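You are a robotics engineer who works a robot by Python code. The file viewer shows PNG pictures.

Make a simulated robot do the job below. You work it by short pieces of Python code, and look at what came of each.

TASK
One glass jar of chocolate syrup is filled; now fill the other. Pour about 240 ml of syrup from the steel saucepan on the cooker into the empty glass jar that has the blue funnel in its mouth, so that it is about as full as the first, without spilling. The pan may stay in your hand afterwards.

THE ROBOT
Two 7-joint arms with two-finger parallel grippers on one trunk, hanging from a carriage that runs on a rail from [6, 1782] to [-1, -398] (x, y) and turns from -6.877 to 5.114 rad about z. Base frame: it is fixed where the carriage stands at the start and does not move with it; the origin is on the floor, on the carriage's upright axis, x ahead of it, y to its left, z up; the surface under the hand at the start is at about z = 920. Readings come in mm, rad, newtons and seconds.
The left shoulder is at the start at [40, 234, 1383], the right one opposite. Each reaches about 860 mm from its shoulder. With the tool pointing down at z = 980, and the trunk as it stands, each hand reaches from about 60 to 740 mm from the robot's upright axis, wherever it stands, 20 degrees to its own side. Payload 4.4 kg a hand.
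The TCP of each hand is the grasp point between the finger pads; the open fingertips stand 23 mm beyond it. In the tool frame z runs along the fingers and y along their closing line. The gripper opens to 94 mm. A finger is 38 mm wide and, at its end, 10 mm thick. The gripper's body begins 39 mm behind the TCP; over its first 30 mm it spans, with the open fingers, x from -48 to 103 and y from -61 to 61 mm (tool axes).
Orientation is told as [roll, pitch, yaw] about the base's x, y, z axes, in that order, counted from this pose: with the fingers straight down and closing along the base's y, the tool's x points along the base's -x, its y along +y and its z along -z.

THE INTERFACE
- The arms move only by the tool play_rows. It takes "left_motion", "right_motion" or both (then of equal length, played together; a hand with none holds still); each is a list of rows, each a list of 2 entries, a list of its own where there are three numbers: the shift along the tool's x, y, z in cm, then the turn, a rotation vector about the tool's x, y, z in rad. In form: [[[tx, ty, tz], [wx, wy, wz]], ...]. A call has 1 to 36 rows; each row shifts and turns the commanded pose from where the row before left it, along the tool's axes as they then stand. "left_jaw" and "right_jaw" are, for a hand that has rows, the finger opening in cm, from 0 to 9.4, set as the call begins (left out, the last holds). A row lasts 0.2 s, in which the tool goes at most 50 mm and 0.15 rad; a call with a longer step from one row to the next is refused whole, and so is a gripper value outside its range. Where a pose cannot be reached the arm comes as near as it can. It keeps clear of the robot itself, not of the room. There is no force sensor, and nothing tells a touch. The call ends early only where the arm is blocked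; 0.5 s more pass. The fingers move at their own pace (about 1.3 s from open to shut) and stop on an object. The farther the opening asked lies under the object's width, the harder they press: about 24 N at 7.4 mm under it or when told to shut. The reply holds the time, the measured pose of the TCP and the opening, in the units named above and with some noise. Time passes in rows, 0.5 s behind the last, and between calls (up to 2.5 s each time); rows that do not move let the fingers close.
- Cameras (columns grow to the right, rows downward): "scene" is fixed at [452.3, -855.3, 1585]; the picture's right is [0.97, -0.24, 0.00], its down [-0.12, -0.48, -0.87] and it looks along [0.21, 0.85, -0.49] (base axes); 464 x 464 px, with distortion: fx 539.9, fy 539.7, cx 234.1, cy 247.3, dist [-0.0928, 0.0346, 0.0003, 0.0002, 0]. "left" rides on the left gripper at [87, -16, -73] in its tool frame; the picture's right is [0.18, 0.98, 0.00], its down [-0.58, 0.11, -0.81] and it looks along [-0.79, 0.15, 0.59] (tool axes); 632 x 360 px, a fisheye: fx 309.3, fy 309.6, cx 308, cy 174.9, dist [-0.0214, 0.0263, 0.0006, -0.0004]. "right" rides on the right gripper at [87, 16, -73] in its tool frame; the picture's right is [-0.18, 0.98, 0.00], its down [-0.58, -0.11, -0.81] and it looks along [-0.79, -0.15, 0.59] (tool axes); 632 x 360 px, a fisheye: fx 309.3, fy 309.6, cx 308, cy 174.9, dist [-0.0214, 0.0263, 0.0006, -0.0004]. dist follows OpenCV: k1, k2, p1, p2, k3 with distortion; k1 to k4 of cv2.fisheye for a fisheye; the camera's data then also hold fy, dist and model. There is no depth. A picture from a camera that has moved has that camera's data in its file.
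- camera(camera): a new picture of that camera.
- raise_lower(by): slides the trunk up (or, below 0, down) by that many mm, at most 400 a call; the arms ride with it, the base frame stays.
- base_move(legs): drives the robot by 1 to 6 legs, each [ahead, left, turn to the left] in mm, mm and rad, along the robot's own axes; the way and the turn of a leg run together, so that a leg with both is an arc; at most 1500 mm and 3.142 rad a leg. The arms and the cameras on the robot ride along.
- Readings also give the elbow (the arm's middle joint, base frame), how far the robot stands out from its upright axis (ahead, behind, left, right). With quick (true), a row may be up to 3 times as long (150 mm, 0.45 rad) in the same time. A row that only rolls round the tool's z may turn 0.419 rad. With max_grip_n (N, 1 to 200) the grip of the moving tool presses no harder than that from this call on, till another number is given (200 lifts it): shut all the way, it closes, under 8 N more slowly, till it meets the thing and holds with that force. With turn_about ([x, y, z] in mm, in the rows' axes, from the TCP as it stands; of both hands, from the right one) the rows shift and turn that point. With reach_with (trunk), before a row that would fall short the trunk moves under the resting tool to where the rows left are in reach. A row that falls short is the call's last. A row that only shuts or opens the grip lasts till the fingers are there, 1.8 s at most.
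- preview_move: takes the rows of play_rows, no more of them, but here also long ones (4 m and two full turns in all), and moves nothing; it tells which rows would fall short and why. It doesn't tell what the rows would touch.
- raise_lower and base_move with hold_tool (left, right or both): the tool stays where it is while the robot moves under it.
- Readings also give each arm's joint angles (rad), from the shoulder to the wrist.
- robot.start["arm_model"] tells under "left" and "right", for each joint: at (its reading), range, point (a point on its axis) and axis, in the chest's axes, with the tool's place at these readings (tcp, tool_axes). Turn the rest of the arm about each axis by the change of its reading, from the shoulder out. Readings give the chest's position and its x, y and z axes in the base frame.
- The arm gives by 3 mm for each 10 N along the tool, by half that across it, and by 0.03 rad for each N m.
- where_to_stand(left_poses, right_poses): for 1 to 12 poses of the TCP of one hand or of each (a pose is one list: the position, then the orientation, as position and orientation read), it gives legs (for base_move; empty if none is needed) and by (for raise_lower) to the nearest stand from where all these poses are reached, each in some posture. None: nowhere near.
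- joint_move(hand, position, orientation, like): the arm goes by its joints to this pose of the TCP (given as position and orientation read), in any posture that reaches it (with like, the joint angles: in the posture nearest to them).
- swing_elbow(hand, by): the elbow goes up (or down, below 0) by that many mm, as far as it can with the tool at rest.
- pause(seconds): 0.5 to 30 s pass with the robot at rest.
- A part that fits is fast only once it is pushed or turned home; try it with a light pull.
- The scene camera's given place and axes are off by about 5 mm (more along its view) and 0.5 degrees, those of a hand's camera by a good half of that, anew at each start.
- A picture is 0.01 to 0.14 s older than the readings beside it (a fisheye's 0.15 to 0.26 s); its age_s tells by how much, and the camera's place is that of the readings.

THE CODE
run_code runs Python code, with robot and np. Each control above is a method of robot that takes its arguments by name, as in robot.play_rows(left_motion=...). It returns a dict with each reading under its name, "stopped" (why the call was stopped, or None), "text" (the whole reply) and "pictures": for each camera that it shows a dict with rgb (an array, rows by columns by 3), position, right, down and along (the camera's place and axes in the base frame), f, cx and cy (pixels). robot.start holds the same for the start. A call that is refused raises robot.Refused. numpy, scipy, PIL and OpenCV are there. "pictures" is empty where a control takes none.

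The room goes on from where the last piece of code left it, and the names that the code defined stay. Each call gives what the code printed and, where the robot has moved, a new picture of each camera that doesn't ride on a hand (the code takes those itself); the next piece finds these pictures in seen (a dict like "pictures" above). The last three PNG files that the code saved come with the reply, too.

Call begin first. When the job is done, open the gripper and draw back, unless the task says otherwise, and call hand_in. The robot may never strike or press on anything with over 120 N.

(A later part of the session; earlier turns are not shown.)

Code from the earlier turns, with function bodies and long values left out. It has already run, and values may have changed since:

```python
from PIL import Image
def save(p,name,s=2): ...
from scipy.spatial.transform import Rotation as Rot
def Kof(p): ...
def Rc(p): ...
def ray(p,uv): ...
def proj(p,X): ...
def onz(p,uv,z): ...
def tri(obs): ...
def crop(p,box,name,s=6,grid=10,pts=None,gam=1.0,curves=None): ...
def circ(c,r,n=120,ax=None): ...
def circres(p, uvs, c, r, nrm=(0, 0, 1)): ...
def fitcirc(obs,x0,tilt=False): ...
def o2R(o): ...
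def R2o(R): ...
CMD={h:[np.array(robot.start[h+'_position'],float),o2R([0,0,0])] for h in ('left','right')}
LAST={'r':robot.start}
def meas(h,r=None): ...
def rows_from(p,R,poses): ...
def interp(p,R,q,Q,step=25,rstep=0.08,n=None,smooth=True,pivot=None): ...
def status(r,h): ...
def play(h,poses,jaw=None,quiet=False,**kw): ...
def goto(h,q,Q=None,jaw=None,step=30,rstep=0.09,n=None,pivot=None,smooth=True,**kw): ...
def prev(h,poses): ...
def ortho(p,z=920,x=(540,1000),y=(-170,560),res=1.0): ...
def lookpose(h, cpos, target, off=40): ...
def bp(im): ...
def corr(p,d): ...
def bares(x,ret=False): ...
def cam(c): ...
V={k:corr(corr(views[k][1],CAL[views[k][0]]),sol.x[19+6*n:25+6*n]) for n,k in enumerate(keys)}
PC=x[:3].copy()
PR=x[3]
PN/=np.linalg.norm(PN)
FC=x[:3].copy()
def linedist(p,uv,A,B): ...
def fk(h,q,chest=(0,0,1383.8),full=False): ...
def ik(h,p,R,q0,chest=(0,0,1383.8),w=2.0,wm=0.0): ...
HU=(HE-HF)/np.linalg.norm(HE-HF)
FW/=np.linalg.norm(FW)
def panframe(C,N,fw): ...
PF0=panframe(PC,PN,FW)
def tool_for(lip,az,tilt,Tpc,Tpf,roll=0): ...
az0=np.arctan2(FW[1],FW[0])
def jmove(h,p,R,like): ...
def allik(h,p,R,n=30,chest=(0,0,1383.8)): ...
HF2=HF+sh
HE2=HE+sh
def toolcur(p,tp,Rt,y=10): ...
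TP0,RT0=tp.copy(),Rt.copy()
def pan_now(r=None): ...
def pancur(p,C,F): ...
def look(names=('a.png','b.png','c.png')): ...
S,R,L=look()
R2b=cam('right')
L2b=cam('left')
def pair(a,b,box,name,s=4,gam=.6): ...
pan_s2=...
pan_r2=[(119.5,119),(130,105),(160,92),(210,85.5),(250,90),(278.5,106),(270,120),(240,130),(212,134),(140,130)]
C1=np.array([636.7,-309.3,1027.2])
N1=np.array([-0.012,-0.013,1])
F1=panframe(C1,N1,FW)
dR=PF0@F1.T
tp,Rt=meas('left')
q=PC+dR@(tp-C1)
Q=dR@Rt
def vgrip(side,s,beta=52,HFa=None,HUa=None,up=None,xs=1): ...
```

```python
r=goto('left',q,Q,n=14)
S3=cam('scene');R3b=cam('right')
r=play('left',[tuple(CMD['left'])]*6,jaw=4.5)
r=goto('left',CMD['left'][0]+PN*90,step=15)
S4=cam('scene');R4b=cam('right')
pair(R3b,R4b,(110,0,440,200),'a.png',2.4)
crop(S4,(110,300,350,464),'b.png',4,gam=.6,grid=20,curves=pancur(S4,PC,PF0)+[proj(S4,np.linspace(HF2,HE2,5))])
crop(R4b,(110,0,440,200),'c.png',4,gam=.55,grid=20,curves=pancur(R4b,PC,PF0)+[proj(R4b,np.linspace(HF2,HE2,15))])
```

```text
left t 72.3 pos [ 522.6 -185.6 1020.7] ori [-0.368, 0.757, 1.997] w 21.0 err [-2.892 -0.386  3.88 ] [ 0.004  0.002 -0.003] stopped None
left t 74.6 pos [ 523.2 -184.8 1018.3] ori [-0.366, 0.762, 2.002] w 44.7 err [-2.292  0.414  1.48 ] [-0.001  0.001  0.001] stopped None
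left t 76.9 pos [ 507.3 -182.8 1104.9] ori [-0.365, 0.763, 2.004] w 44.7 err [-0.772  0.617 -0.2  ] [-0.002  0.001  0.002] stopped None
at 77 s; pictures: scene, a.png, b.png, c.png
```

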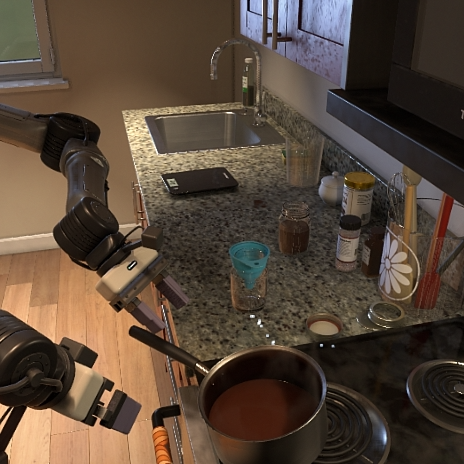

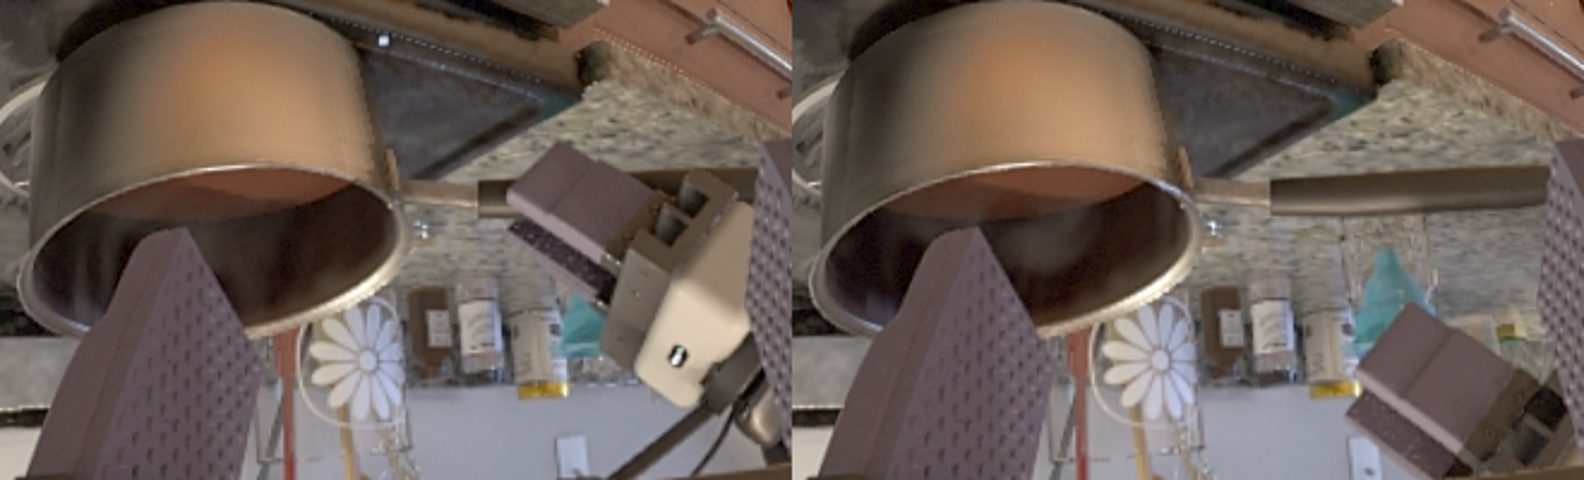

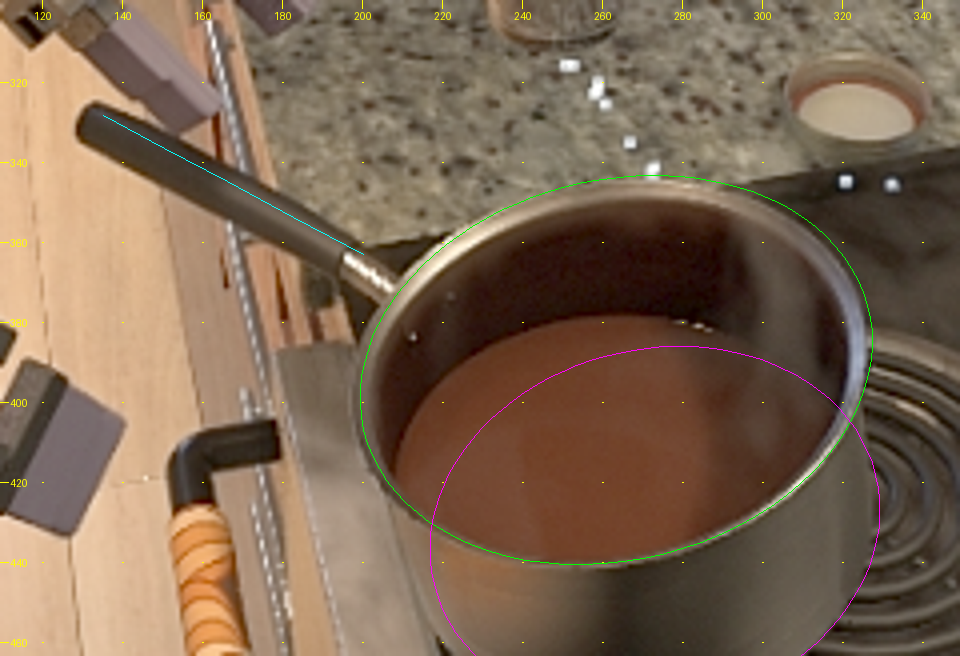

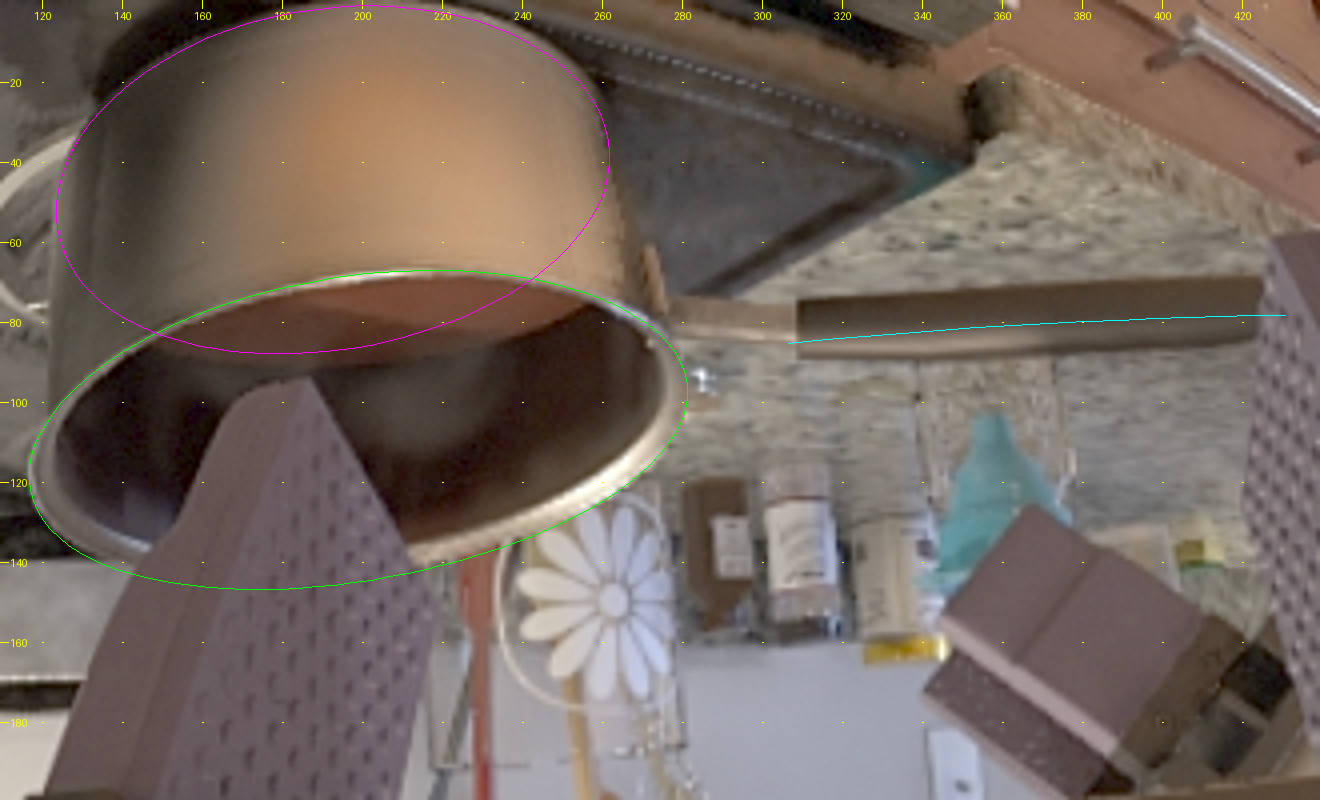

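```python
PCa=PC+[-3.5,-1,-0.5]; HFa=HF2+[-3.8,-1.5,-1.2]; HEa=HE2+[-3.8,-1.5,-1.2]
hf=-HU;hup=PN-hf*(PN@hf);hup/=np.linalg.norm(hup);hsd=np.cross(hup,hf)
print(hf,hup,hsd)
RN=np.c_[HU,hup,hsd]; print(np.linalg.det(RN),R2o(RN))
PNr=HFa+HU*21+hsd*6
RF=np.c_[hsd,np.cross(hf,hsd),hf]; PFr=HFa+HU*128
def pathcheck(h,P_,R_,so,az,ch):
    tc=R_.T@(PCa-P_);tf=R_.T@PF0
    dirv=np.array([np.cos(az),np.sin(az),0]);lip=FC-13*dirv+[0,0,40]
    keyp=[(P_,R_),tool_for(PCa+PF0[:,0]*PR+[-20,0,140],az0,0,tc,tf),tool_for(lip+[0,0,90],az,0,tc,tf),tool_for(lip+[0,0,20],az,.45,tc,tf),tool_for(lip,az,.7,tc,tf),tool_for(lip,az,1.0,tc,tf)]
    for q0 in so:
        qq=q0.copy();ms=[]
        for a,b in zip([keyp[0]]+keyp[:-1],keyp):
            for PP,RR in interp(*a,*b,n=5,smooth=False): qq,e,m=ik(h,PP,RR,qq,ch,w=1,wm=0.5)
            ms.append((round(e),float(round(m,2)),float(round(qq[5],2))))
        print('  az',round(az,2),q0,ms,qq)
for ch in [(0,0,1383.8),(0,80,1383.8)]:
    print('right',ch);so=allik('right',PNr,RN,chest=ch)
    for az in (az0,-0.5): pathcheck('right',PNr,RN,so,az,ch)
    print('left',ch);so=allik('left',PFr,RF,chest=ch)
    for az in (az0,-0.5): pathcheck('left',PFr,RF,so,az,ch)
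print(LAST['r']['left_joint angles'],LAST['r']['right_joint angles'])
```

```text
, 0.73, -0.23)] [ 1.343  0.331 -1.554  1.627 -0.411 -0.233 -1.813]
  az -0.5 [ 0.061  0.134  0.013  1.507  1.926 -0.699 -0.177] [(0, 0.54, -0.7), (0, 0.44, -0.71), (0, 0.27, -0.6), (0, 0.28, -0.65), (0, 0.32, -0.66), (0, 0.34, -0.72)] [ 0.677 -0.058 -0.561  1.627  0.932 -0.718  2.266]
  az -0.5 [ 1.32  -0.306  2.546  1.507 -0.13  -2.007 -1.099] [(0, 0.0, -2.01), (10, 0.0, -2.01), (191, 0.0, -1.08), (190, 0.0, -1.04), (181, 0.0, -1.0), (162, 0.0, -0.95)] [ 1.361 -0.382  2.406  0.035 -0.659 -0.947  0.797]
left (0, 0, 1383.8)
   [ 0.299  0.145 -0.944  1.515 -0.783 -0.009 -0.604] 0.55 [ 167.894  263.386 1031.658]
   [-0.024 -0.338 -0.248  1.515  1.238 -0.654  3.002] 0.0 [  61.898  102.803 1032.464]
   [ 0.509  0.249 -1.263  1.515 -1.42  -0.268  0.282] 0.65 [ 228.731  297.808 1065.125]
   [ 0.299  0.145 -0.943  1.515  2.38   0.008  2.516] 0.48 [ 167.729  263.258 1031.587]
   [ 0.258  0.113 -0.876  1.515 -1.71   0.053  0.267] 0.51 [ 154.862  252.622 1026.479]
  az -0.91 [ 0.299  0.145 -0.944  1.515 -0.783 -0.009 -0.604] [(0, 0.55, -0.01), (0, 0.47, -0.74), (0, 0.58, 0.37), (0, 0.5, 0.53), (0, 0.59, 0.9), (0, 0.71, 1.29)] [ 1.855  0.766 -1.595  1.609 -1.337  1.295  1.521]
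  az -0.91 [-0.024 -0.338 -0.248  1.515  1.238 -0.654  3.002] [(0, 0.0, -0.66), (142, 0.0, -0.62), (102, 0.0, -2.01), (0, 0.0, -1.88), (0, 0.0, -1.39), (9, 0.0, -1.18)] [ 2.432 -0.401  2.566  1.601 -1.929 -1.177  3.002]
  az -0.91 [ 0.509  0.249 -1.263  1.515 -1.42  -0.268  0.282] [(0, 0.65, -0.27), (0, 0.47, -0.79), (0, 0.58, 0.37), (0, 0.5, 0.61), (0, 0.59, 1.0), (0, 0.61, 1.39)] [ 1.734  0.76  -1.415  1.609 -1.426  1.393  1.541]
  az -0.91 [ 0.299  0.145 -0.943  1.515  2.38   0.008  2.516] [(0, 0.48, 0.01), (0, 0.0, 0.8), (0, 0.0, -0.38), (102, 0.0, -0.2), (173, 0.0, -0.23), (259, 0.0, -0.59)] [ 2.249  0.789 -2.566  1.582  2.862 -0.593  3.002]
  az -0.91 [ 0.258  0.113 -0.876  1.515 -1.71   0.053  0.267] [(0, 0.51, 0.05), (0, 0.12, 0.92), (0, 0.58, 1.09), (0, 0.5, 1.29), (0, 0.51, 1.5), (0, 0.3, 1.7)] [ 1.405  0.649 -0.896  1.609 -1.691  1.705  1.545]
  az -0.5 [ 0.299  0.145 -0.944  1.515 -0.783 -0.009 -0.604] [(0, 0.55, -0.01), (0, 0.47, -0.74), (0, 0.03, -0.63), (1, 0.0, -1.01), (0, 0.21, -1.27), (0, 0.49, -1.51)] [ 1.687  0.689 -1.319  1.854  1.474 -1.514 -0.9  ]
  az -0.5 [-0.024 -0.338 -0.248  1.515  1.238 -0.654  3.002] [(0, 0.0, -0.66), (142, 0.0, -0.62), (148, 0.0, -0.95), (41, 0.0, -1.5), (75, 0.0, -1.16), (110, 0.0, -1.1)] [ 2.509 -0.401  2.566  1.853 -1.734 -1.096  3.002]
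  az -0.5 [ 0.509  0.249 -1.263  1.515 -1.42  -0.268  0.282] [(0, 0.65, -0.27), (0, 0.47, -0.79), (0, 0.03, -0.74), (1, 0.0, -0.92), (0, 0.21, -1.1), (0, 0.64, -1.37)] [ 1.855  0.707 -1.543  1.854  1.566 -1.366 -0.893]
  az -0.5 [ 0.299  0.145 -0.943  1.515  2.38   0.008  2.516] [(0, 0.48, 0.01), (0, 0.0, 0.8), (0, 0.0, 0.62), (115, 0.0, 0.83), (210, 0.0, 0.92), (332, 0.0, 0.79)] [ 1.577  1.073 -2.024  2.333  2.862  0.785  3.002]
  az -0.5 [ 0.258  0.113 -0.876  1.515 -1.71   0.053  0.267] [(0, 0.51, 0.05), (0, 0.12, 0.92), (0, 0.03, 0.86), (1, 0.0, 1.6), (0, 0.21, 1.76), (0, 0.21, 1.8)] [ 1.402  0.576 -0.92   1.854 -1.856  1.798  2.187]
right (0, 80, 1383.8)
   [ 0.087  0.166  0.197  1.438  1.91  -0.891 -0.139] 0.57 [ 102.362 -222.15  1019.48 ]
   [ 0.751  0.914 -1.559  1.439 -2.018 -0.816 -1.609] 0.84 [ 213.295 -431.723 1198.68 ]
   [ 0.511  0.883 -1.174  1.439  0.841  0.671  1.675] 1.07 [ 177.813 -425.286 1162.809]
   [ 0.876 -0.401  1.756  1.438  0.608 -1.952 -0.466] 0.0 [ 310.299  -36.383 1150.95 ]
   [ 0.876 -0.401  1.757  1.438 -2.535  1.952  2.675] 0.0 [ 310.399  -36.38  1151.068]
  az -0.91 [ 0.087  0.166  0.197  1.438  1.91  -0.891 -0.139] [(0, 0.57, -0.89), (0, 0.51, -0.75), (0, 0.01, -0.47), (0, 0.09, -0.54), (0, 0.17, -0.61), (0, 0.2, -0.71)] [ 0.586 -0.197 -0.421  1.661  0.322 -0.709  2.532]
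  az -0.91 [ 0.751  0.914 -1.559  1.439 -2.018 -0.816 -1.609] [(0, 0.84, -0.82), (0, 0.51, -0.35), (0, 0.29, -0.89), (0, 0.57, -0.84), (0, 0.64, -0.78), (0, 0.73, -0.67)] [ 1.321  0.329 -1.531  1.661 -0.266 -0.665 -1.977]
  az -0.91 [ 0.511  0.883 -1.174  1.439  0.841  0.671  1.675] [(0, 1.07, 0.67), (0, 0.51, 0.1), (0, 0.27, 0.78), (0, 0.16, 0.71), (0, 0.06, 0.69), (0, 0.0, 0.67)] [ 1.35   0.329 -1.569  1.66   2.862  0.673  1.213]
  az -0.91 [ 0.876 -0.401  1.756  1.438  0.608 -1.952 -0.466] [(0, 0.0, -1.95), (0, 0.13, -1.56), (0, 0.0, -0.47), (0, 0.08, -0.54), (0, 0.17, -0.61), (0, 0.2, -0.71)] [ 0.586 -0.197 -0.421  1.661  0.323 -0.709  2.532]
  az -0.91 [ 0.876 -0.401  1.757  1.438 -2.535  1.952  2.675] [(0, 0.0, 1.95), (83, 0.0, 2.01), (185, 0.0, 0.8), (187, 0.0, 0.74), (184, 0.0, 0.68), (189, 0.0, 0.58)] [ 1.265 -0.401  2.35   0.035 -2.862  0.581  3.002]
  az -0.5 [ 0.087  0.166  0.197  1.438  1.91  -0.891 -0.139] [(0, 0.57, -0.89), (0, 0.51, -0.75), (0, 0.38, -0.7), (0, 0.39, -0.76), (0, 0.43, -0.77), (0, 0.45, -0.83)] [ 0.619  0.048 -0.432  1.74   1.069 -0.826  2.184]
  az -0.5 [ 0.751  0.914 -1.559  1.439 -2.018 -0.816 -1.609] [(0, 0.84, -0.82), (0, 0.51, -0.35), (0, 0.49, -0.49), (0, 0.65, -0.4), (0, 0.68, -0.3), (0, 0.77, -0.15)] [ 1.319  0.526 -1.521  1.74  -0.501 -0.147 -1.734]
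  az -0.5 [ 0.511  0.883 -1.174  1.439  0.841  0.671  1.675] [(0, 1.07, 0.67), (0, 0.51, 0.1), (0, 0.5, 0.41), (0, 0.37, 0.36), (0, 0.38, 0.3), (0, 0.39, 0.17)] [ 1.356  0.527 -1.571  1.739  2.474  0.167  1.603]
  az -0.5 [ 0.876 -0.401  1.756  1.438  0.608 -1.952 -0.466] [(0, 0.0, -1.95), (0, 0.13, -1.56), (0, 0.15, -0.93), (0, 0.3, -0.85), (0, 0.39, -0.81), (0, 0.43, -0.85)] [ 0.61   0.028 -0.41   1.74   1.062 -0.848  2.168]
  az -0.5 [ 0.876 -0.401  1.757  1.438 -2.535  1.952  2.675] [(0, 0.0, 1.95), (83, 0.0, 2.01), (127, 0.0, 0.86), (0, 0.2, -0.27), (0, 0.43, -0.33), (0, 0.51, -0.46)] [ 0.831  0.337 -0.828  1.74   1.115 -0.464  2.494]
left (0, 80, 1383.8)
   [ 0.593  0.063 -1.377  1.334 -1.363 -0.365  0.272] 0.46 [ 255.038  307.413 1075.713]
   [ 0.301 -0.07  -0.916  1.334  2.315 -0.003  2.452] 0.33 [ 168.465  263.559 1034.33 ]
   [ 0.302 -0.069 -0.917  1.334 -0.683  0.002 -0.833] 0.33 [ 168.67   263.721 1034.382]
   [ 0.839  0.066 -1.743  1.334  1.951  0.633 -2.699] 0.3 [ 315.958  308.265 1128.817]
  az -0.91 [ 0.593  0.063 -1.377  1.334 -1.363 -0.365  0.272] [(0, 0.46, -0.36), (0, 0.54, -0.82), (0, 0.46, 0.13), (0, 0.0, -0.06), (0, 0.51, -0.63), (0, 0.76, -1.13)] [ 1.998  0.593 -1.809  1.592  1.897 -1.134 -1.514]
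  az -0.91 [ 0.301 -0.07  -0.916  1.334  2.315 -0.003  2.452] [(0, 0.33, -0.0), (2, 0.0, 0.84), (0, 0.0, -0.13), (115, 0.0, 0.04), (193, 0.0, 0.0), (287, 0.0, -0.37)] [ 2.18   0.747 -2.48   1.705  2.862 -0.374  3.002]
  az -0.91 [ 0.302 -0.069 -0.917  1.334 -0.683  0.002 -0.833] [(0, 0.33, 0.0), (0, 0.47, -0.76), (0, 0.46, 0.13), (0, 0.0, -0.06), (0, 0.5, -0.63), (0, 0.76, -1.13)] [ 1.998  0.593 -1.809  1.592  1.897 -1.134 -1.514]
  az -0.91 [ 0.839  0.066 -1.743  1.334  1.951  0.633 -2.699] [(0, 0.3, 0.63), (0, 0.04, 0.94), (0, 0.34, 0.39), (0, 0.41, -0.43), (0, 0.55, -0.83), (0, 0.75, -1.25)] [ 1.867  0.608 -1.614  1.592  1.778 -1.253 -1.479]
  az -0.5 [ 0.593  0.063 -1.377  1.334 -1.363 -0.365  0.272] [(0, 0.46, -0.36), (0, 0.54, -0.82), (0, 0.01, -0.97), (0, 0.01, -1.15), (0, 0.24, -1.2), (0, 0.63, -1.38)] [ 1.846  0.515 -1.532  1.786  1.53  -1.379 -0.767]
  az -0.5 [ 0.301 -0.07  -0.916  1.334  2.315 -0.003  2.452] [(0, 0.33, -0.0), (2, 0.0, 0.84), (0, 0.01, 0.93), (119, 0.0, 1.14), (217, 0.0, 1.23), (341, 0.0, 1.17)] [ 1.198  0.748 -1.652  2.301  2.862  1.165  3.002]
  az -0.5 [ 0.302 -0.069 -0.917  1.334 -0.683  0.002 -0.833] [(0, 0.33, 0.0), (0, 0.47, -0.76), (0, 0.01, -0.81), (0, 0.01, -1.33), (0, 0.24, -1.47), (0, 0.43, -1.57)] [ 1.651  0.486 -1.274  1.786  1.396 -1.575 -0.788]
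  az -0.5 [ 0.839  0.066 -1.743  1.334  1.951  0.633 -2.699] [(0, 0.3, 0.63), (0, 0.04, 0.94), (0, 0.01, 1.24), (75, 0.0, 0.93), (120, 0.0, 0.0), (0, 0.61, -1.05)] [ 2.169  0.464 -1.96   1.786  1.766 -1.052 -0.794]
[1.185, 0.024, -1.627, 1.588, -2.705, 1.087, 0.808] [1.025, 1.499, -1.473, 2.192, 1.347, -0.644, -0.136]
at 77 s; pictures: none, as the robot has not moved
```

```python
def pathq(h,P_,R_,q0,az,ch):
    tc=R_.T@(PCa-P_);tf=R_.T@PF0
    dirv=np.array([np.cos(az),np.sin(az),0]);lip=FC-13*dirv+[0,0,40]
    keyp=[(P_,R_),tool_for(PCa+PF0[:,0]*PR+[-10,0,110],az0,0.15,tc,tf),tool_for(lip+[0,0,75],az,0.15,tc,tf),tool_for(lip+[0,0,20],az,.45,tc,tf),tool_for(lip,az,.7,tc,tf),tool_for(lip,az,1.0,tc,tf)]
    qq=q0.copy();Q=[];E=0;M=9
    for a,b in zip([keyp[0]]+keyp[:-1],keyp):
        for PP,RR in interp(*a,*b,n=5,smooth=False):
            qq,e,m=ik(h,PP,RR,qq,ch,w=1,wm=0.5);Q.append(qq);E=max(E,e);M=min(M,m)
    Q=np.array(Q);return round(E),round(M,2),Q[4::5,5].round(2),Q[4::5,3].round(2)
def topgrip(s,beta,xs=1):
    a=np.radians(beta);z=hf*np.cos(a)-hup*np.sin(a);x=(hf*np.sin(a)+hup*np.cos(a))*xs
    return HFa+HU*s+hup*5,np.c_[x,np.cross(z,x),z]
for ch in [(0,0,1384),(0,0,1500),(0,120,1384),(0,120,1500)]:
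    for az in (az0,-0.6):
        print(ch,round(az,2))
        print('  R',*pathq('right',PNr,RN,np.array([0.751,0.914,-1.559,1.439,-2.018,-0.816,-1.609]),az,ch))
        for beta in (35,52):
            print('  L',beta,*pathq('left',*topgrip(125,beta),np.array([1.185,0.024,-1.627,1.588,-2.705,1.087,0.808]),az,ch))
```

```text
(0, 0, 1384) -0.91
  R 0 0.31 [-0.72 -0.41 -0.86 -0.83 -0.78 -0.7 ] [1.51 2.04 1.37 1.4  1.45 1.49]
  L 35 17 0.0 [0.89 1.35 0.98 1.41 1.67 1.86] [1.68 1.9  2.01 1.92 1.72 1.28]
  L 52 0 0.02 [1.   1.36 1.22 1.57 1.77 1.98] [1.65 1.75 1.97 1.83 1.6  1.12]
(0, 0, 1384) -0.6
  R 0 0.44 [-0.72 -0.41 -0.64 -0.58 -0.5  -0.36] [1.51 2.04 1.68 1.67 1.66 1.61]
  L 35 17 0.0 [0.89 1.35 1.07 1.46 1.66 1.84] [1.68 1.9  2.42 2.23 1.94 1.42]
  L 52 0 0.03 [1.   1.36 1.27 1.56 1.73 1.98] [1.65 1.75 2.32 2.1  1.79 1.22]
(0, 0, 1500) -0.91
  R 0 0.26 [-0.97 -0.48 -0.7  -0.66 -0.62 -0.56] [1.01 1.79 1.1  1.15 1.24 1.33]
  L 35 13 0.0 [0.64 1.24 0.77 1.23 1.54 1.77] [1.36 1.8  1.92 1.89 1.75 1.38]
  L 52 0 0.04 [0.78 1.26 1.   1.39 1.65 1.88] [1.35 1.68 1.91 1.82 1.63 1.21]
(0, 0, 1500) -0.6
  R 0 0.52 [-0.97 -0.48 -0.47 -0.41 -0.34 -0.23] [1.01 1.79 1.43 1.44 1.46 1.46]
  L 35 13 0.0 [0.64 1.24 0.91 1.34 1.59 1.78] [1.36 1.8  2.31 2.2  1.97 1.51]
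  L 52 0 0.04 [0.78 1.26 1.1  1.43 1.64 1.87] [1.35 1.68 2.25 2.08 1.82 1.3 ]
(0, 120, 1384) -0.91
  R 0 0.45 [-0.87 -0.38 -0.9  -0.84 -0.76 -0.64] [1.38 1.92 1.7  1.71 1.73 1.73]
  L 35 20 0.0 [0.71 0.89 0.73 1.13 1.43 1.76] [1.35 1.56 2.12 1.96 1.69 1.14]
  L 52 0 0.0 [0.96 1.34 1.24 1.53 1.72 2.01] [1.3  1.37 2.04 1.84 1.54 0.9 ]
(0, 120, 1384) -0.6
  R 0 0.47 [-0.87 -0.38 -0.59 -0.51 -0.4  -0.24] [1.38 1.92 1.9  1.88 1.86 1.78]
  L 35 20 0.0 [0.71 0.89 1.06 1.23 1.44 1.75] [1.35 1.56 2.42 2.19 1.86 1.24]
  L 52 0 0.01 [0.96 1.34 1.36 1.52 1.67 2.  ] [1.3  1.37 2.3  2.03 1.67 0.99]
(0, 120, 1500) -0.91
  R 0 0.5 [-1.14 -0.61 -0.73 -0.68 -0.62 -0.51] [0.84 1.67 1.45 1.48 1.53 1.57]
  L 35 27 0.0 [0.42 0.8  0.48 0.91 1.26 1.62] [0.95 1.47 2.03 1.94 1.72 1.24]
  L 52 0 0.12 [0.71 1.22 1.04 1.39 1.61 1.89] [0.94 1.3  1.98 1.82 1.57 1.01]
(0, 120, 1500) -0.6
  R 0 0.72 [-1.14 -0.61 -0.42 -0.33 -0.23 -0.1 ] [0.84 1.67 1.67 1.66 1.66 1.63]
  L 35 27 0.0 [0.42 0.8  1.   1.17 1.36 1.64] [0.95 1.47 2.32 2.16 1.89 1.34]
  L 52 0 0.12 [0.71 1.22 1.24 1.44 1.59 1.88] [0.94 1.3  2.23 2.02 1.7  1.09]
at 77 s; pictures: none, as the robot has not moved
```

```python
print('oven handle',tri([(V['S1'],(157,413.5)),(V['R3'],(344,7.5)),(V['L1'],(111,14)),(V['R2'],(417,56))]))
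print('door corner',tri([(V['S1'],(178.5,387)),(V['R3'],(369,42.5)),(V['L1'],(117,45)),(V['R1'],(426,15))]))
print('cooktop corner',tri([(V['S1'],(195,362)),(V['R2'],(421,136.5)),(V['R3'],(387,80))]))
goto('left',[480,60,1200],o2R([-0.1,0.72,2.15]))
r=robot.raise_lower(by=80);LAST['r']=r;print(r['text'])
for h in CMD: CMD[h][0]=CMD[h][0]+[0,0,80]; status(r,h)
pre=PNr-RN[:,2]*100
pre_hi=pre+[-20,-20,110]
prev('right',[(pre_hi,RN),(pre,RN),(PNr,RN)])
print(pre_hi,pre,R2o(RN))
```

```text
oven handle (array([ 486.71 , -133.553,  825.902]), [array([1. , 1.2]), array([-3.2, -0.2]), array([ 0.3, -1.8]), array([2.1, 3.7])])
door corner (array([ 530.156, -119.014,  871.691]), [array([-0.2,  0.1]), array([0.3, 0.9]), array([ 0., -1.]), array([-0. ,  0.4])])
cooktop corner (array([ 562.138, -114.373,  916.47 ]), [array([-1.3,  2.2]), array([-0. ,  2.5]), array([ 1.2, -0. ])])
left t 80.0 pos [ 478.2   59.3 1199.3] ori [-0.106, 0.723, 2.148] w 44.7 err [-1.8 -0.7 -0.7] [-0.    -0.005  0.002] stopped None
clock: 81.6
left_position: [480.6, 59.8, 1278.6]
left_orientation: [-0.105, 0.719, 2.147]
left_gripper_width: 44.7
left_joint angles: [1.358, 0.723, -1.534, 2.168, -2.232, 0.997, 0.63]
left_elbow: [332.7, 456.1, 1404.5]
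right_position: [395.9, -355.7, 1188.0]
right_orientation: [-0.001, -0.593, 0.827]
right_gripper_width: 94.0
right_joint angles: [1.072, 1.499, -1.524, 2.19, 1.347, -0.641, -0.136]
right_elbow: [92.1, -604.7, 1441.6]
trunk travel left (down, up): [-684.0, 86.0]
robot x, y, heading: [0.7, -1.5, -0.002]
stands out: [523.0, 94.0, 525.0, 676.0]
chest position: [-0.5, 0.1, 1466.7]
chest axes: [[1.0, 0.0, -0.0001], [0.0, 1.0, 0.0], [0.0001, 0.0, 1.0]]
left t 81.6 pos [ 480.6   59.8 1278.6] ori [-0.105, 0.719, 2.147] w 44.7 err [ 0.6 -0.2 -1.4] [ 0.003 -0.003  0.   ] stopped None
right t 81.6 pos [ 395.9 -355.7 1188. ] ori [-0.001, -0.593, 0.827] w 94.0 err [-2.211  1.819 -0.298] [-0.002  0.001 -0.003] stopped None
every row is in reach
[ 447.3   -277.667 1102.724] [ 467.3   -257.667  992.724] [ 1.713 -0.005 -0.906]
at 82 s; pictures: scene
```

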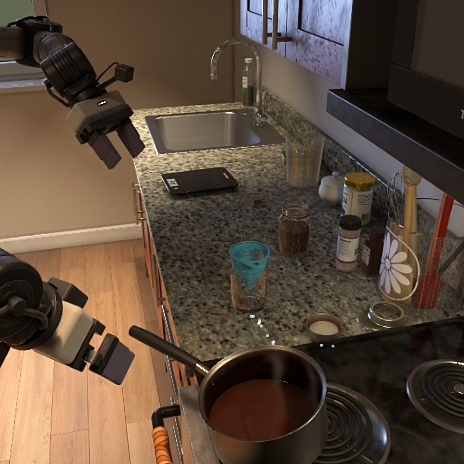

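```python
chest=np.array(LAST['r']['chest position'])
p1=np.array([400,-330,1130.])
qq,e,m=ik('right',p1,RN,np.array([0.751,0.914,-1.559,1.439,-2.018,-0.816,-1.609]),chest,w=1,wm=.5);print(qq,e,m)
qq2,e,m=ik('right',pre,RN,qq,chest,w=1,wm=.5);print(qq2,e,m)
r=jmove('right',p1,RN,qq);print(r['right_elbow'])
p2=PNr-RN[:,2]*130
prev('right',[(p2,RN),(PNr,RN)])
r=goto('right',p2,RN,jaw=5.5);print(r['right_joint angles'],r['right_elbow'])
Rr=cam('right');save(Rr,'a.png',2)
```

```text
[ 0.603  1.271 -1.602  1.856 -1.999 -0.943 -1.772] 0.003122585425177944 0.6572534556480725
[ 0.573  0.812 -1.618  1.31  -2.037 -1.018 -1.699] 0.0053284360078874595 0.8249542715513551
right t 86.4 pos [ 400.5 -329.7 1129.6] ori [1.71, -0.007, -0.904] w 94.0 err [ 0.5  0.3 -0.4] [-0.003  0.001  0.002] stopped None
[0.567, 1.269, -1.56, 1.852, -2.014, -0.934, -1.766]
[114.0, -583.3, 1350.9]
every row is in reach
right t 88.6 pos [ 444.5 -274.6  991. ] ori [1.712, -0.009, -0.903] w 54.9 err [0.565 1.402 2.514] [-0.004 -0.002  0.003] stopped None
[0.506, 0.853, -1.567, 1.328, -2.096, -1.038, -1.682] [171.4, -496.5, 1233.4]
at 89 s; pictures: scene, a.png
```

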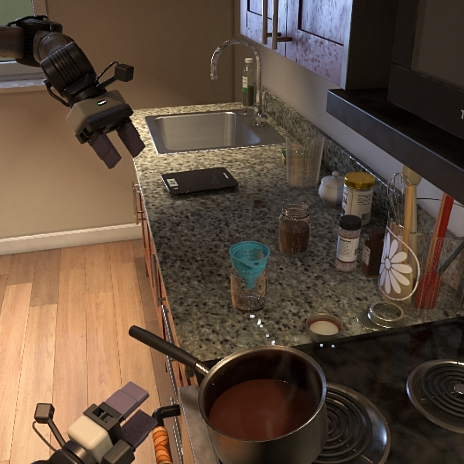

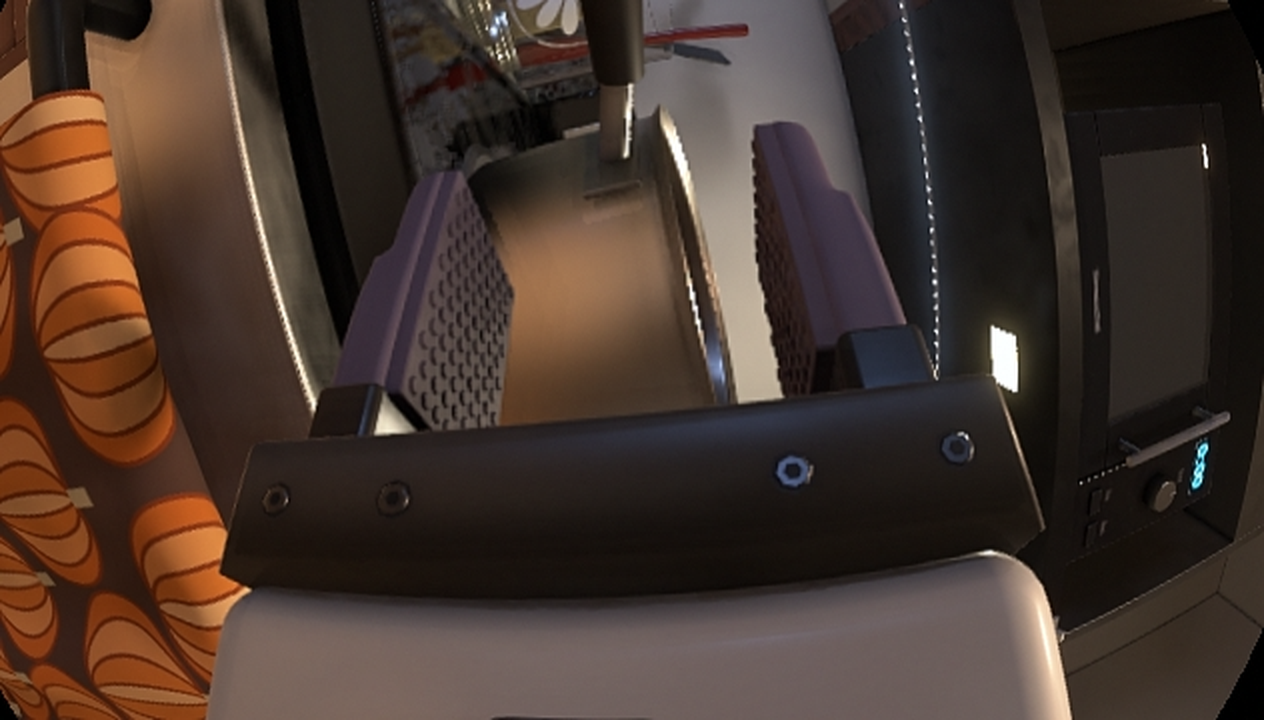

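```python
r=goto('right',PNr-RN[:,2]*50,RN,step=15)
Rr=cam('right');S5=cam('scene')
crop(Rr,(160,0,480,230),'a.png',4,gam=.6,grid=20,curves=[proj(Rr,np.linspace(HFa,HEa,15))]+pancur(Rr,PCa,PF0))
crop(S5,(60,300,340,464),'b.png',4,gam=.6,grid=20,curves=pancur(S5,PCa,PF0)+[proj(S5,np.linspace(HFa,HEa,5))])
```

```text
right t 90.8 pos [ 506.2 -227.3  999.6] ori [1.712, -0.009, -0.903] w 54.9 err [-0.041 -0.19  -0.186] [-0.004 -0.002  0.003] stopped None
at 91 s; pictures: scene, a.png, b.png
```

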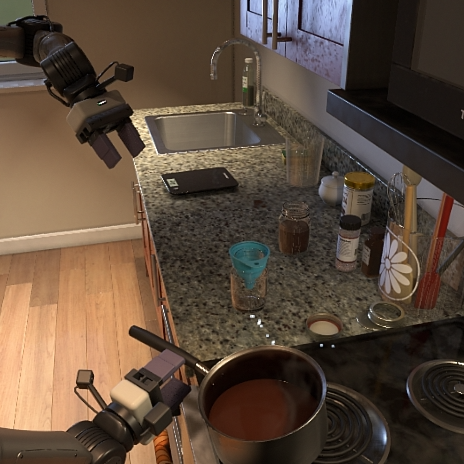

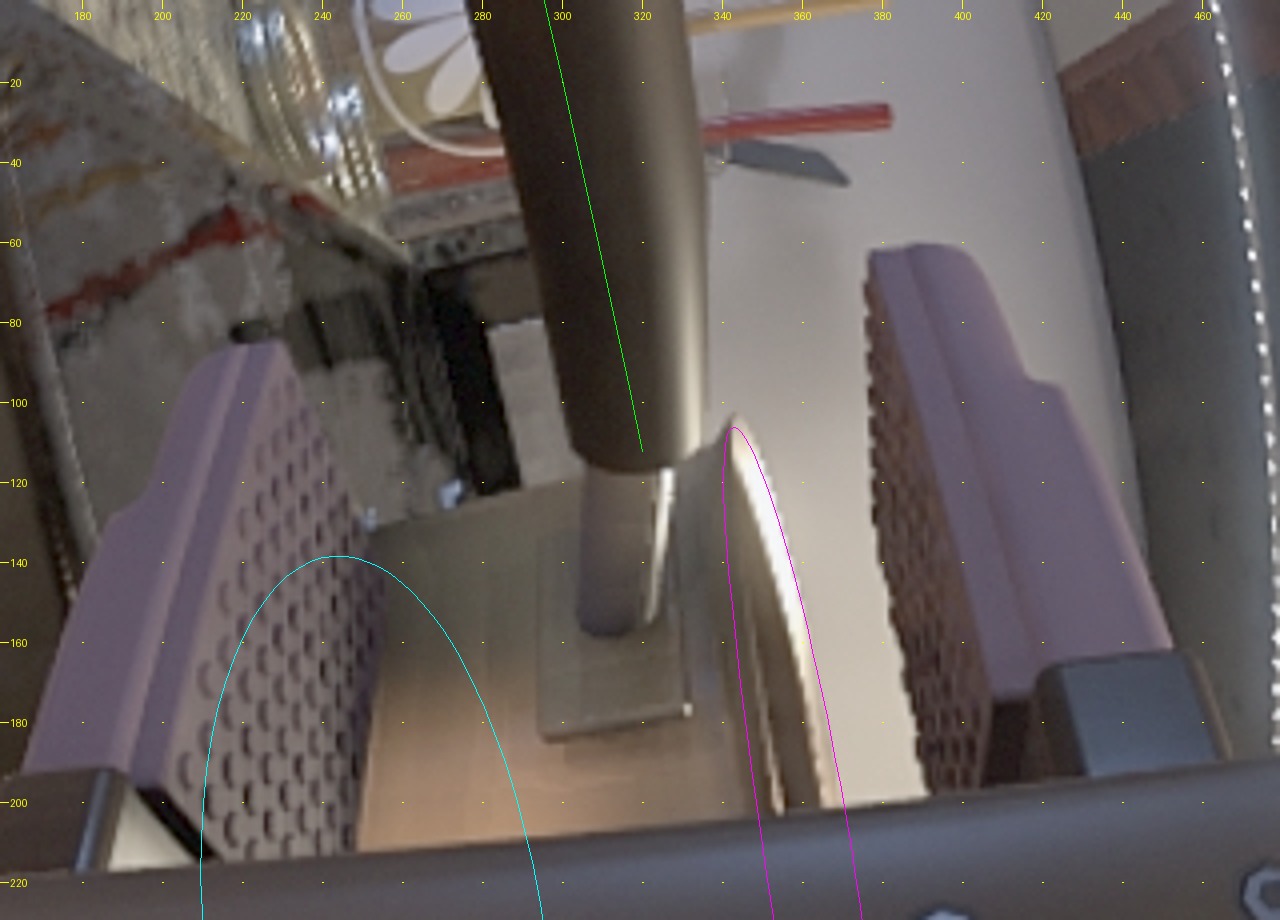

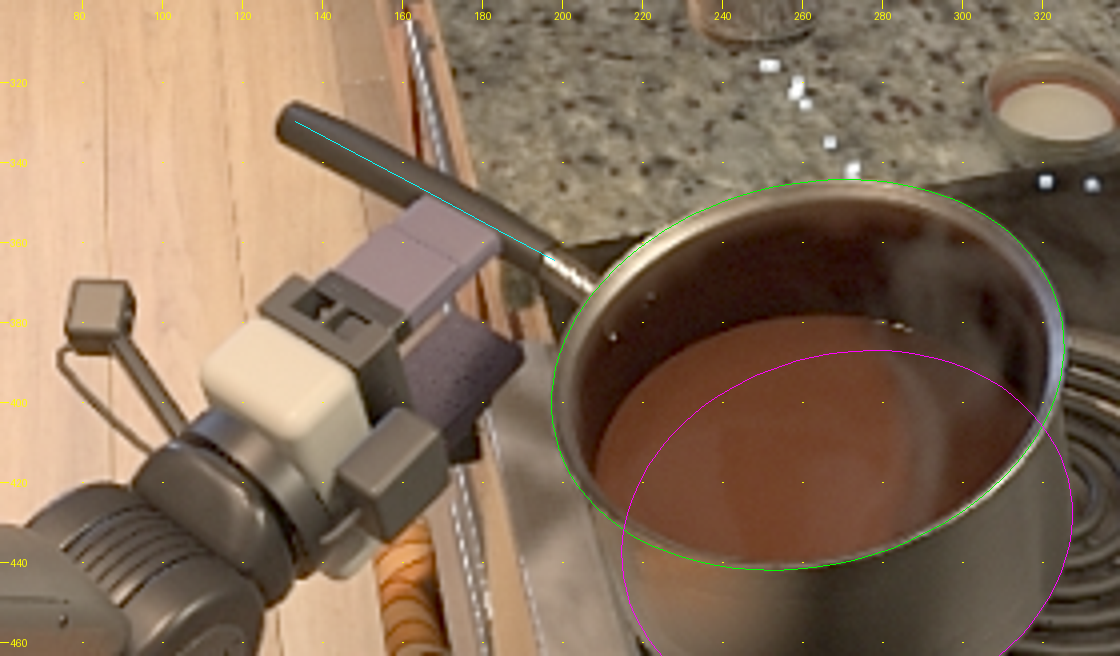

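```python
RN2=Rot.from_rotvec(hsd*0.025).as_matrix()@RN
print(RN2[:,0],RN[:,0])
PN2=PNr+hup*1.3
r=goto('right',PN2,RN2,step=10)
Ra=cam('right');Sa=cam('scene')
r=play('right',[tuple(CMD['right'])]*8,jaw=0)
Rb=cam('right');Sb=cam('scene')
pair(Ra,Rb,(200,0,430,230),'a.png',3)
crop(Sb,(60,300,340,464),'b.png',4,gam=.6,grid=20,curves=pancur(Sb,PCa,PF0)+[proj(Sb,np.linspace(HFa,HEa,5))])
```

```text
[-0.619  0.785  0.02 ] [-0.617  0.787 -0.005]
right t 92.7 pos [ 543.9 -197.3 1007. ] ori [1.718, 0.018, -0.902] w 54.9 err [-1.133 -0.639 -1.135] [ 0.002 -0.006  0.   ] stopped None
right t 95.1 pos [ 544.2 -196.8 1007. ] ori [1.713, 0.03, -0.9] w 21.1 err [-0.833 -0.139 -1.135] [0.008 0.006 0.003] stopped None
at 95 s; pictures: scene, a.png, b.png
```

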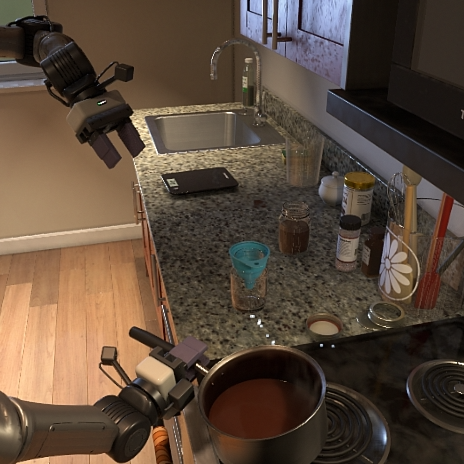

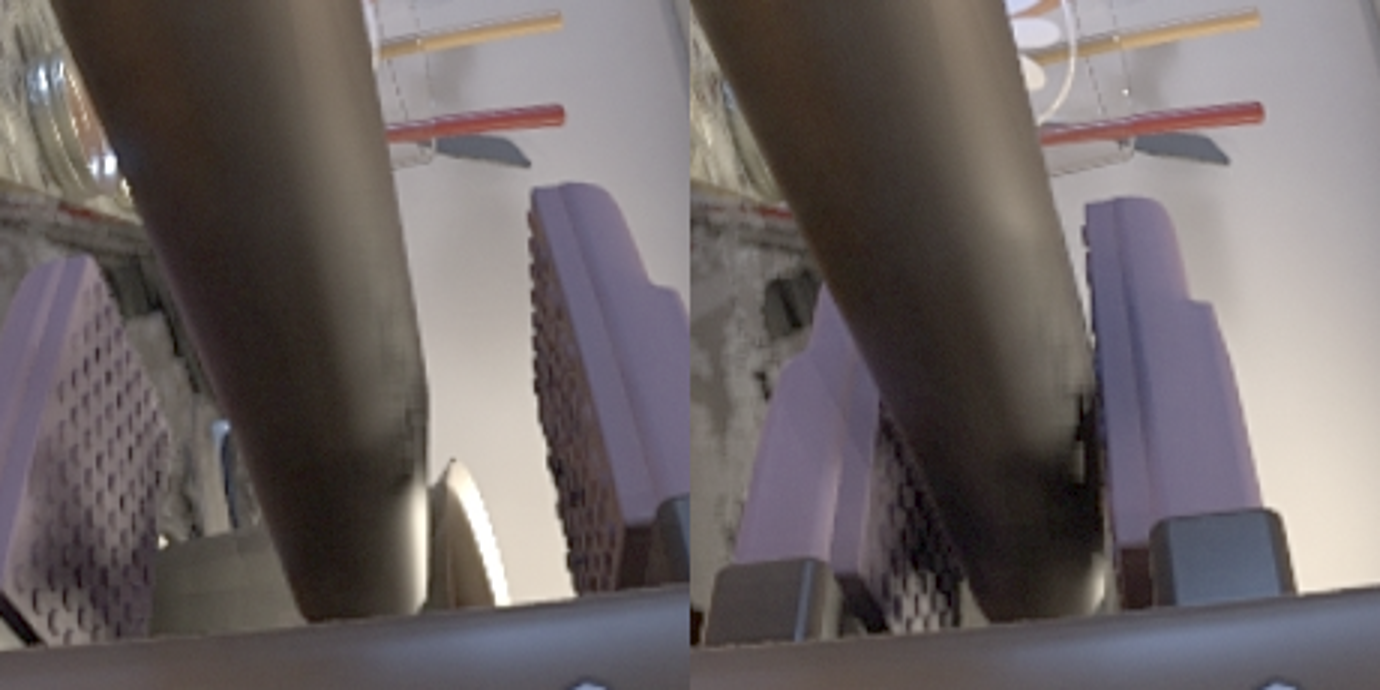

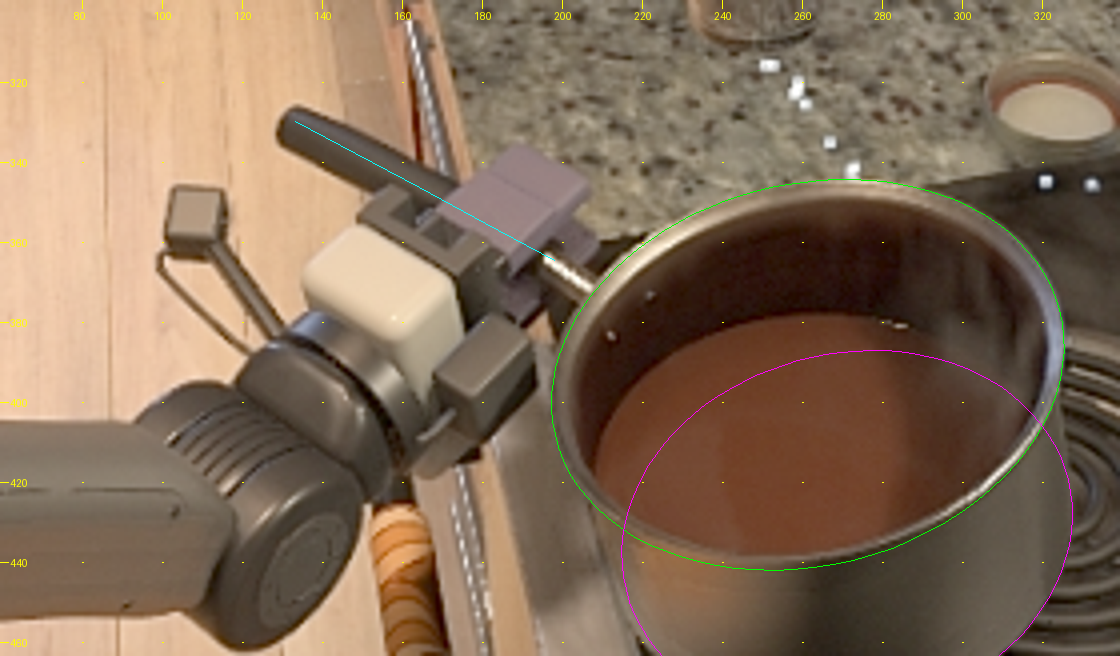

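```python
tp,Rt=CMD['right']; tm,Rm=meas('right')
HAND='right'
Tpc=Rm.T@(PCa-tm);Tpf=Rm.T@PF0;Th=[Rm.T@(HFa-tm),Rm.T@(HEa-tm)]
def pan_now(r=None):
    tp,Rt=meas(HAND,r); return tp+Rt@Tpc,Rt@Tpf
def toolpose(C,F): 
    R=F@Tpf.T; return C-R@Tpc,R
FL=Rot.from_euler('z',az0).as_matrix()
C2=PCa+[9,1,1]
q,Q=toolpose(C2,FL);print(q,R2o(Q))
r=goto('right',q,Q,n=12)
def look2():
    S=cam('scene');R=cam('right');C,F=pan_now();tp,Rt=meas(HAND)
    hl=np.linspace(tp+Rt@Th[0],tp+Rt@Th[1],10)
    crop(S,(60,230,360,464),'a.png',4,gam=.6,grid=20,curves=pancur(S,C,F)+[proj(S,hl)])
    pair(Rb,R,(200,0,430,230),'b.png',3)
    return S,R
for i in range(2):
    r=goto('right',CMD['right'][0]+[0,0,6],n=5)
S,R=look2()
```

```text
[ 549.944 -196.397 1026.591] [ 1.571  0.166 -0.904]
right t 97.8 pos [ 549.2 -197.1 1025.6] ori [1.572, 0.171, -0.9] w 21.1 err [-0.744 -0.703 -0.991] [0.004 0.003 0.004] stopped None
right t 99.2 pos [ 548.9 -195.6 1031.2] ori [1.57, 0.186, -0.9] w 21.4 err [-1.044  0.797 -1.391] [0.015 0.013 0.005] stopped None
right t 100.4 pos [ 549.7 -196.6 1036.1] ori [1.574, 0.194, -0.901] w 21.6 err [-0.244 -0.203 -2.491] [0.024 0.015 0.003] stopped None
at 100 s; pictures: scene, a.png, b.png
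```

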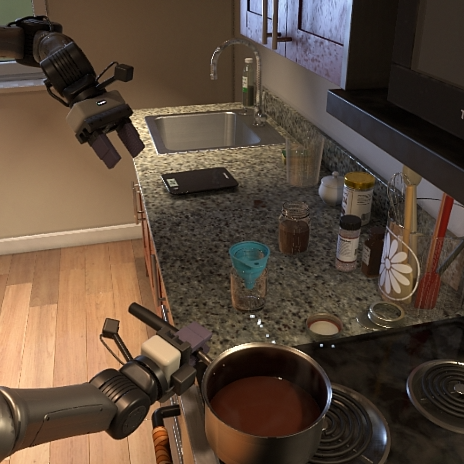

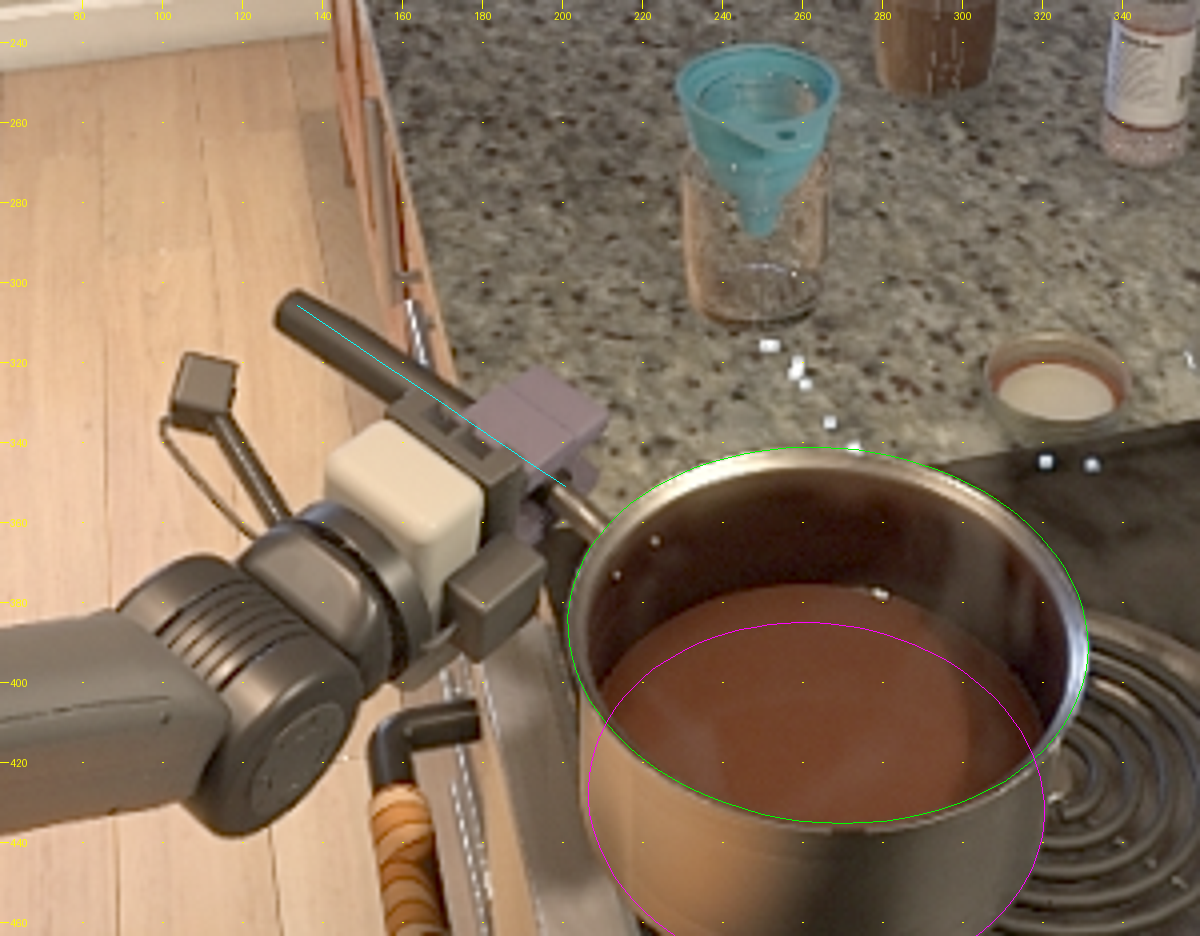

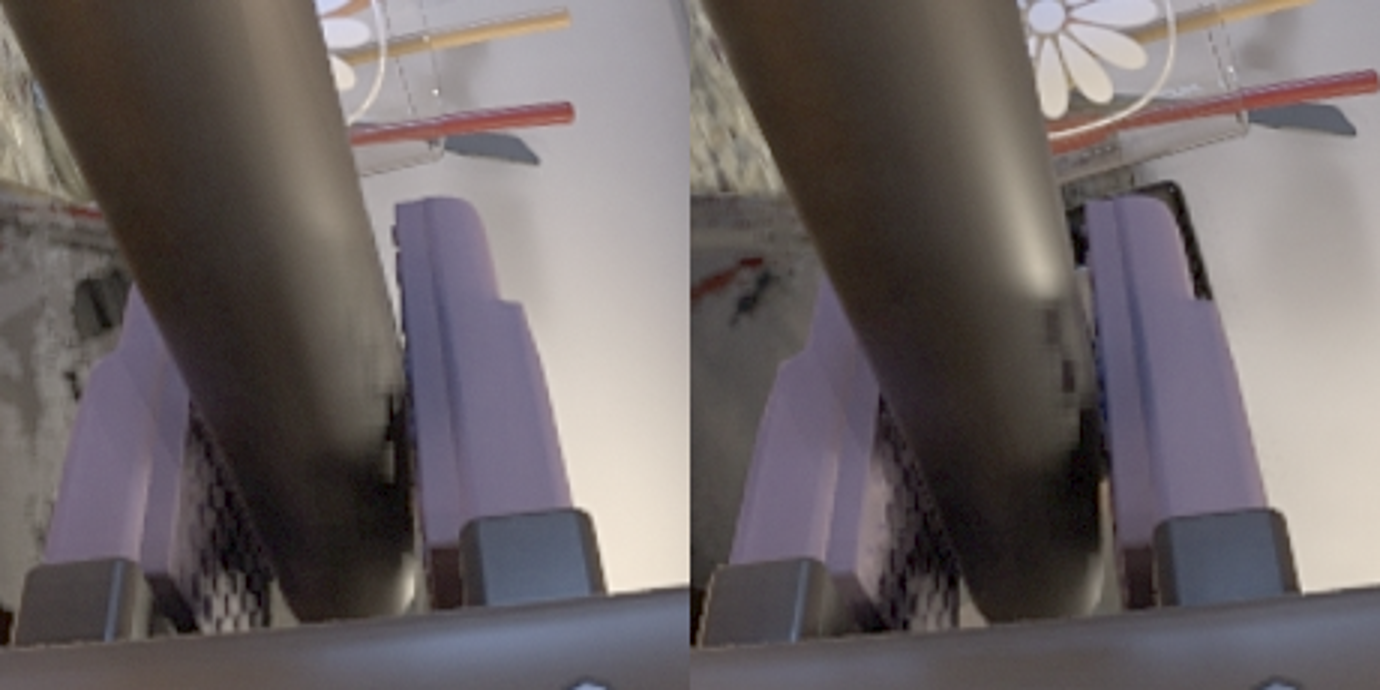

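```python
for i in range(3):
    r=goto('right',CMD['right'][0]+[0,0,6],n=5)
    if r['right_gripper_width']>27: break
S,R=look2()
```

```text
right t 102.0 pos [ 548.5 -196.4 1044.9] ori [1.569, 0.178, -0.902] w 23.6 err [-1.444 -0.003  0.309] [0.008 0.009 0.003] stopped None
right t 104.1 pos [ 550.4 -198.4 1048.8] ori [1.571, 0.164, -0.902] w 25.1 err [ 0.456 -2.003 -1.791] [-0.002 -0.001  0.002] stopped None
right t 105.3 pos [ 550.8 -196.9 1056.5] ori [1.572, 0.165, -0.9] w 26.2 err [ 0.856 -0.503 -0.091] [-0.    -0.001  0.004] stopped None
at 105 s; pictures: scene, a.png, b.png
```

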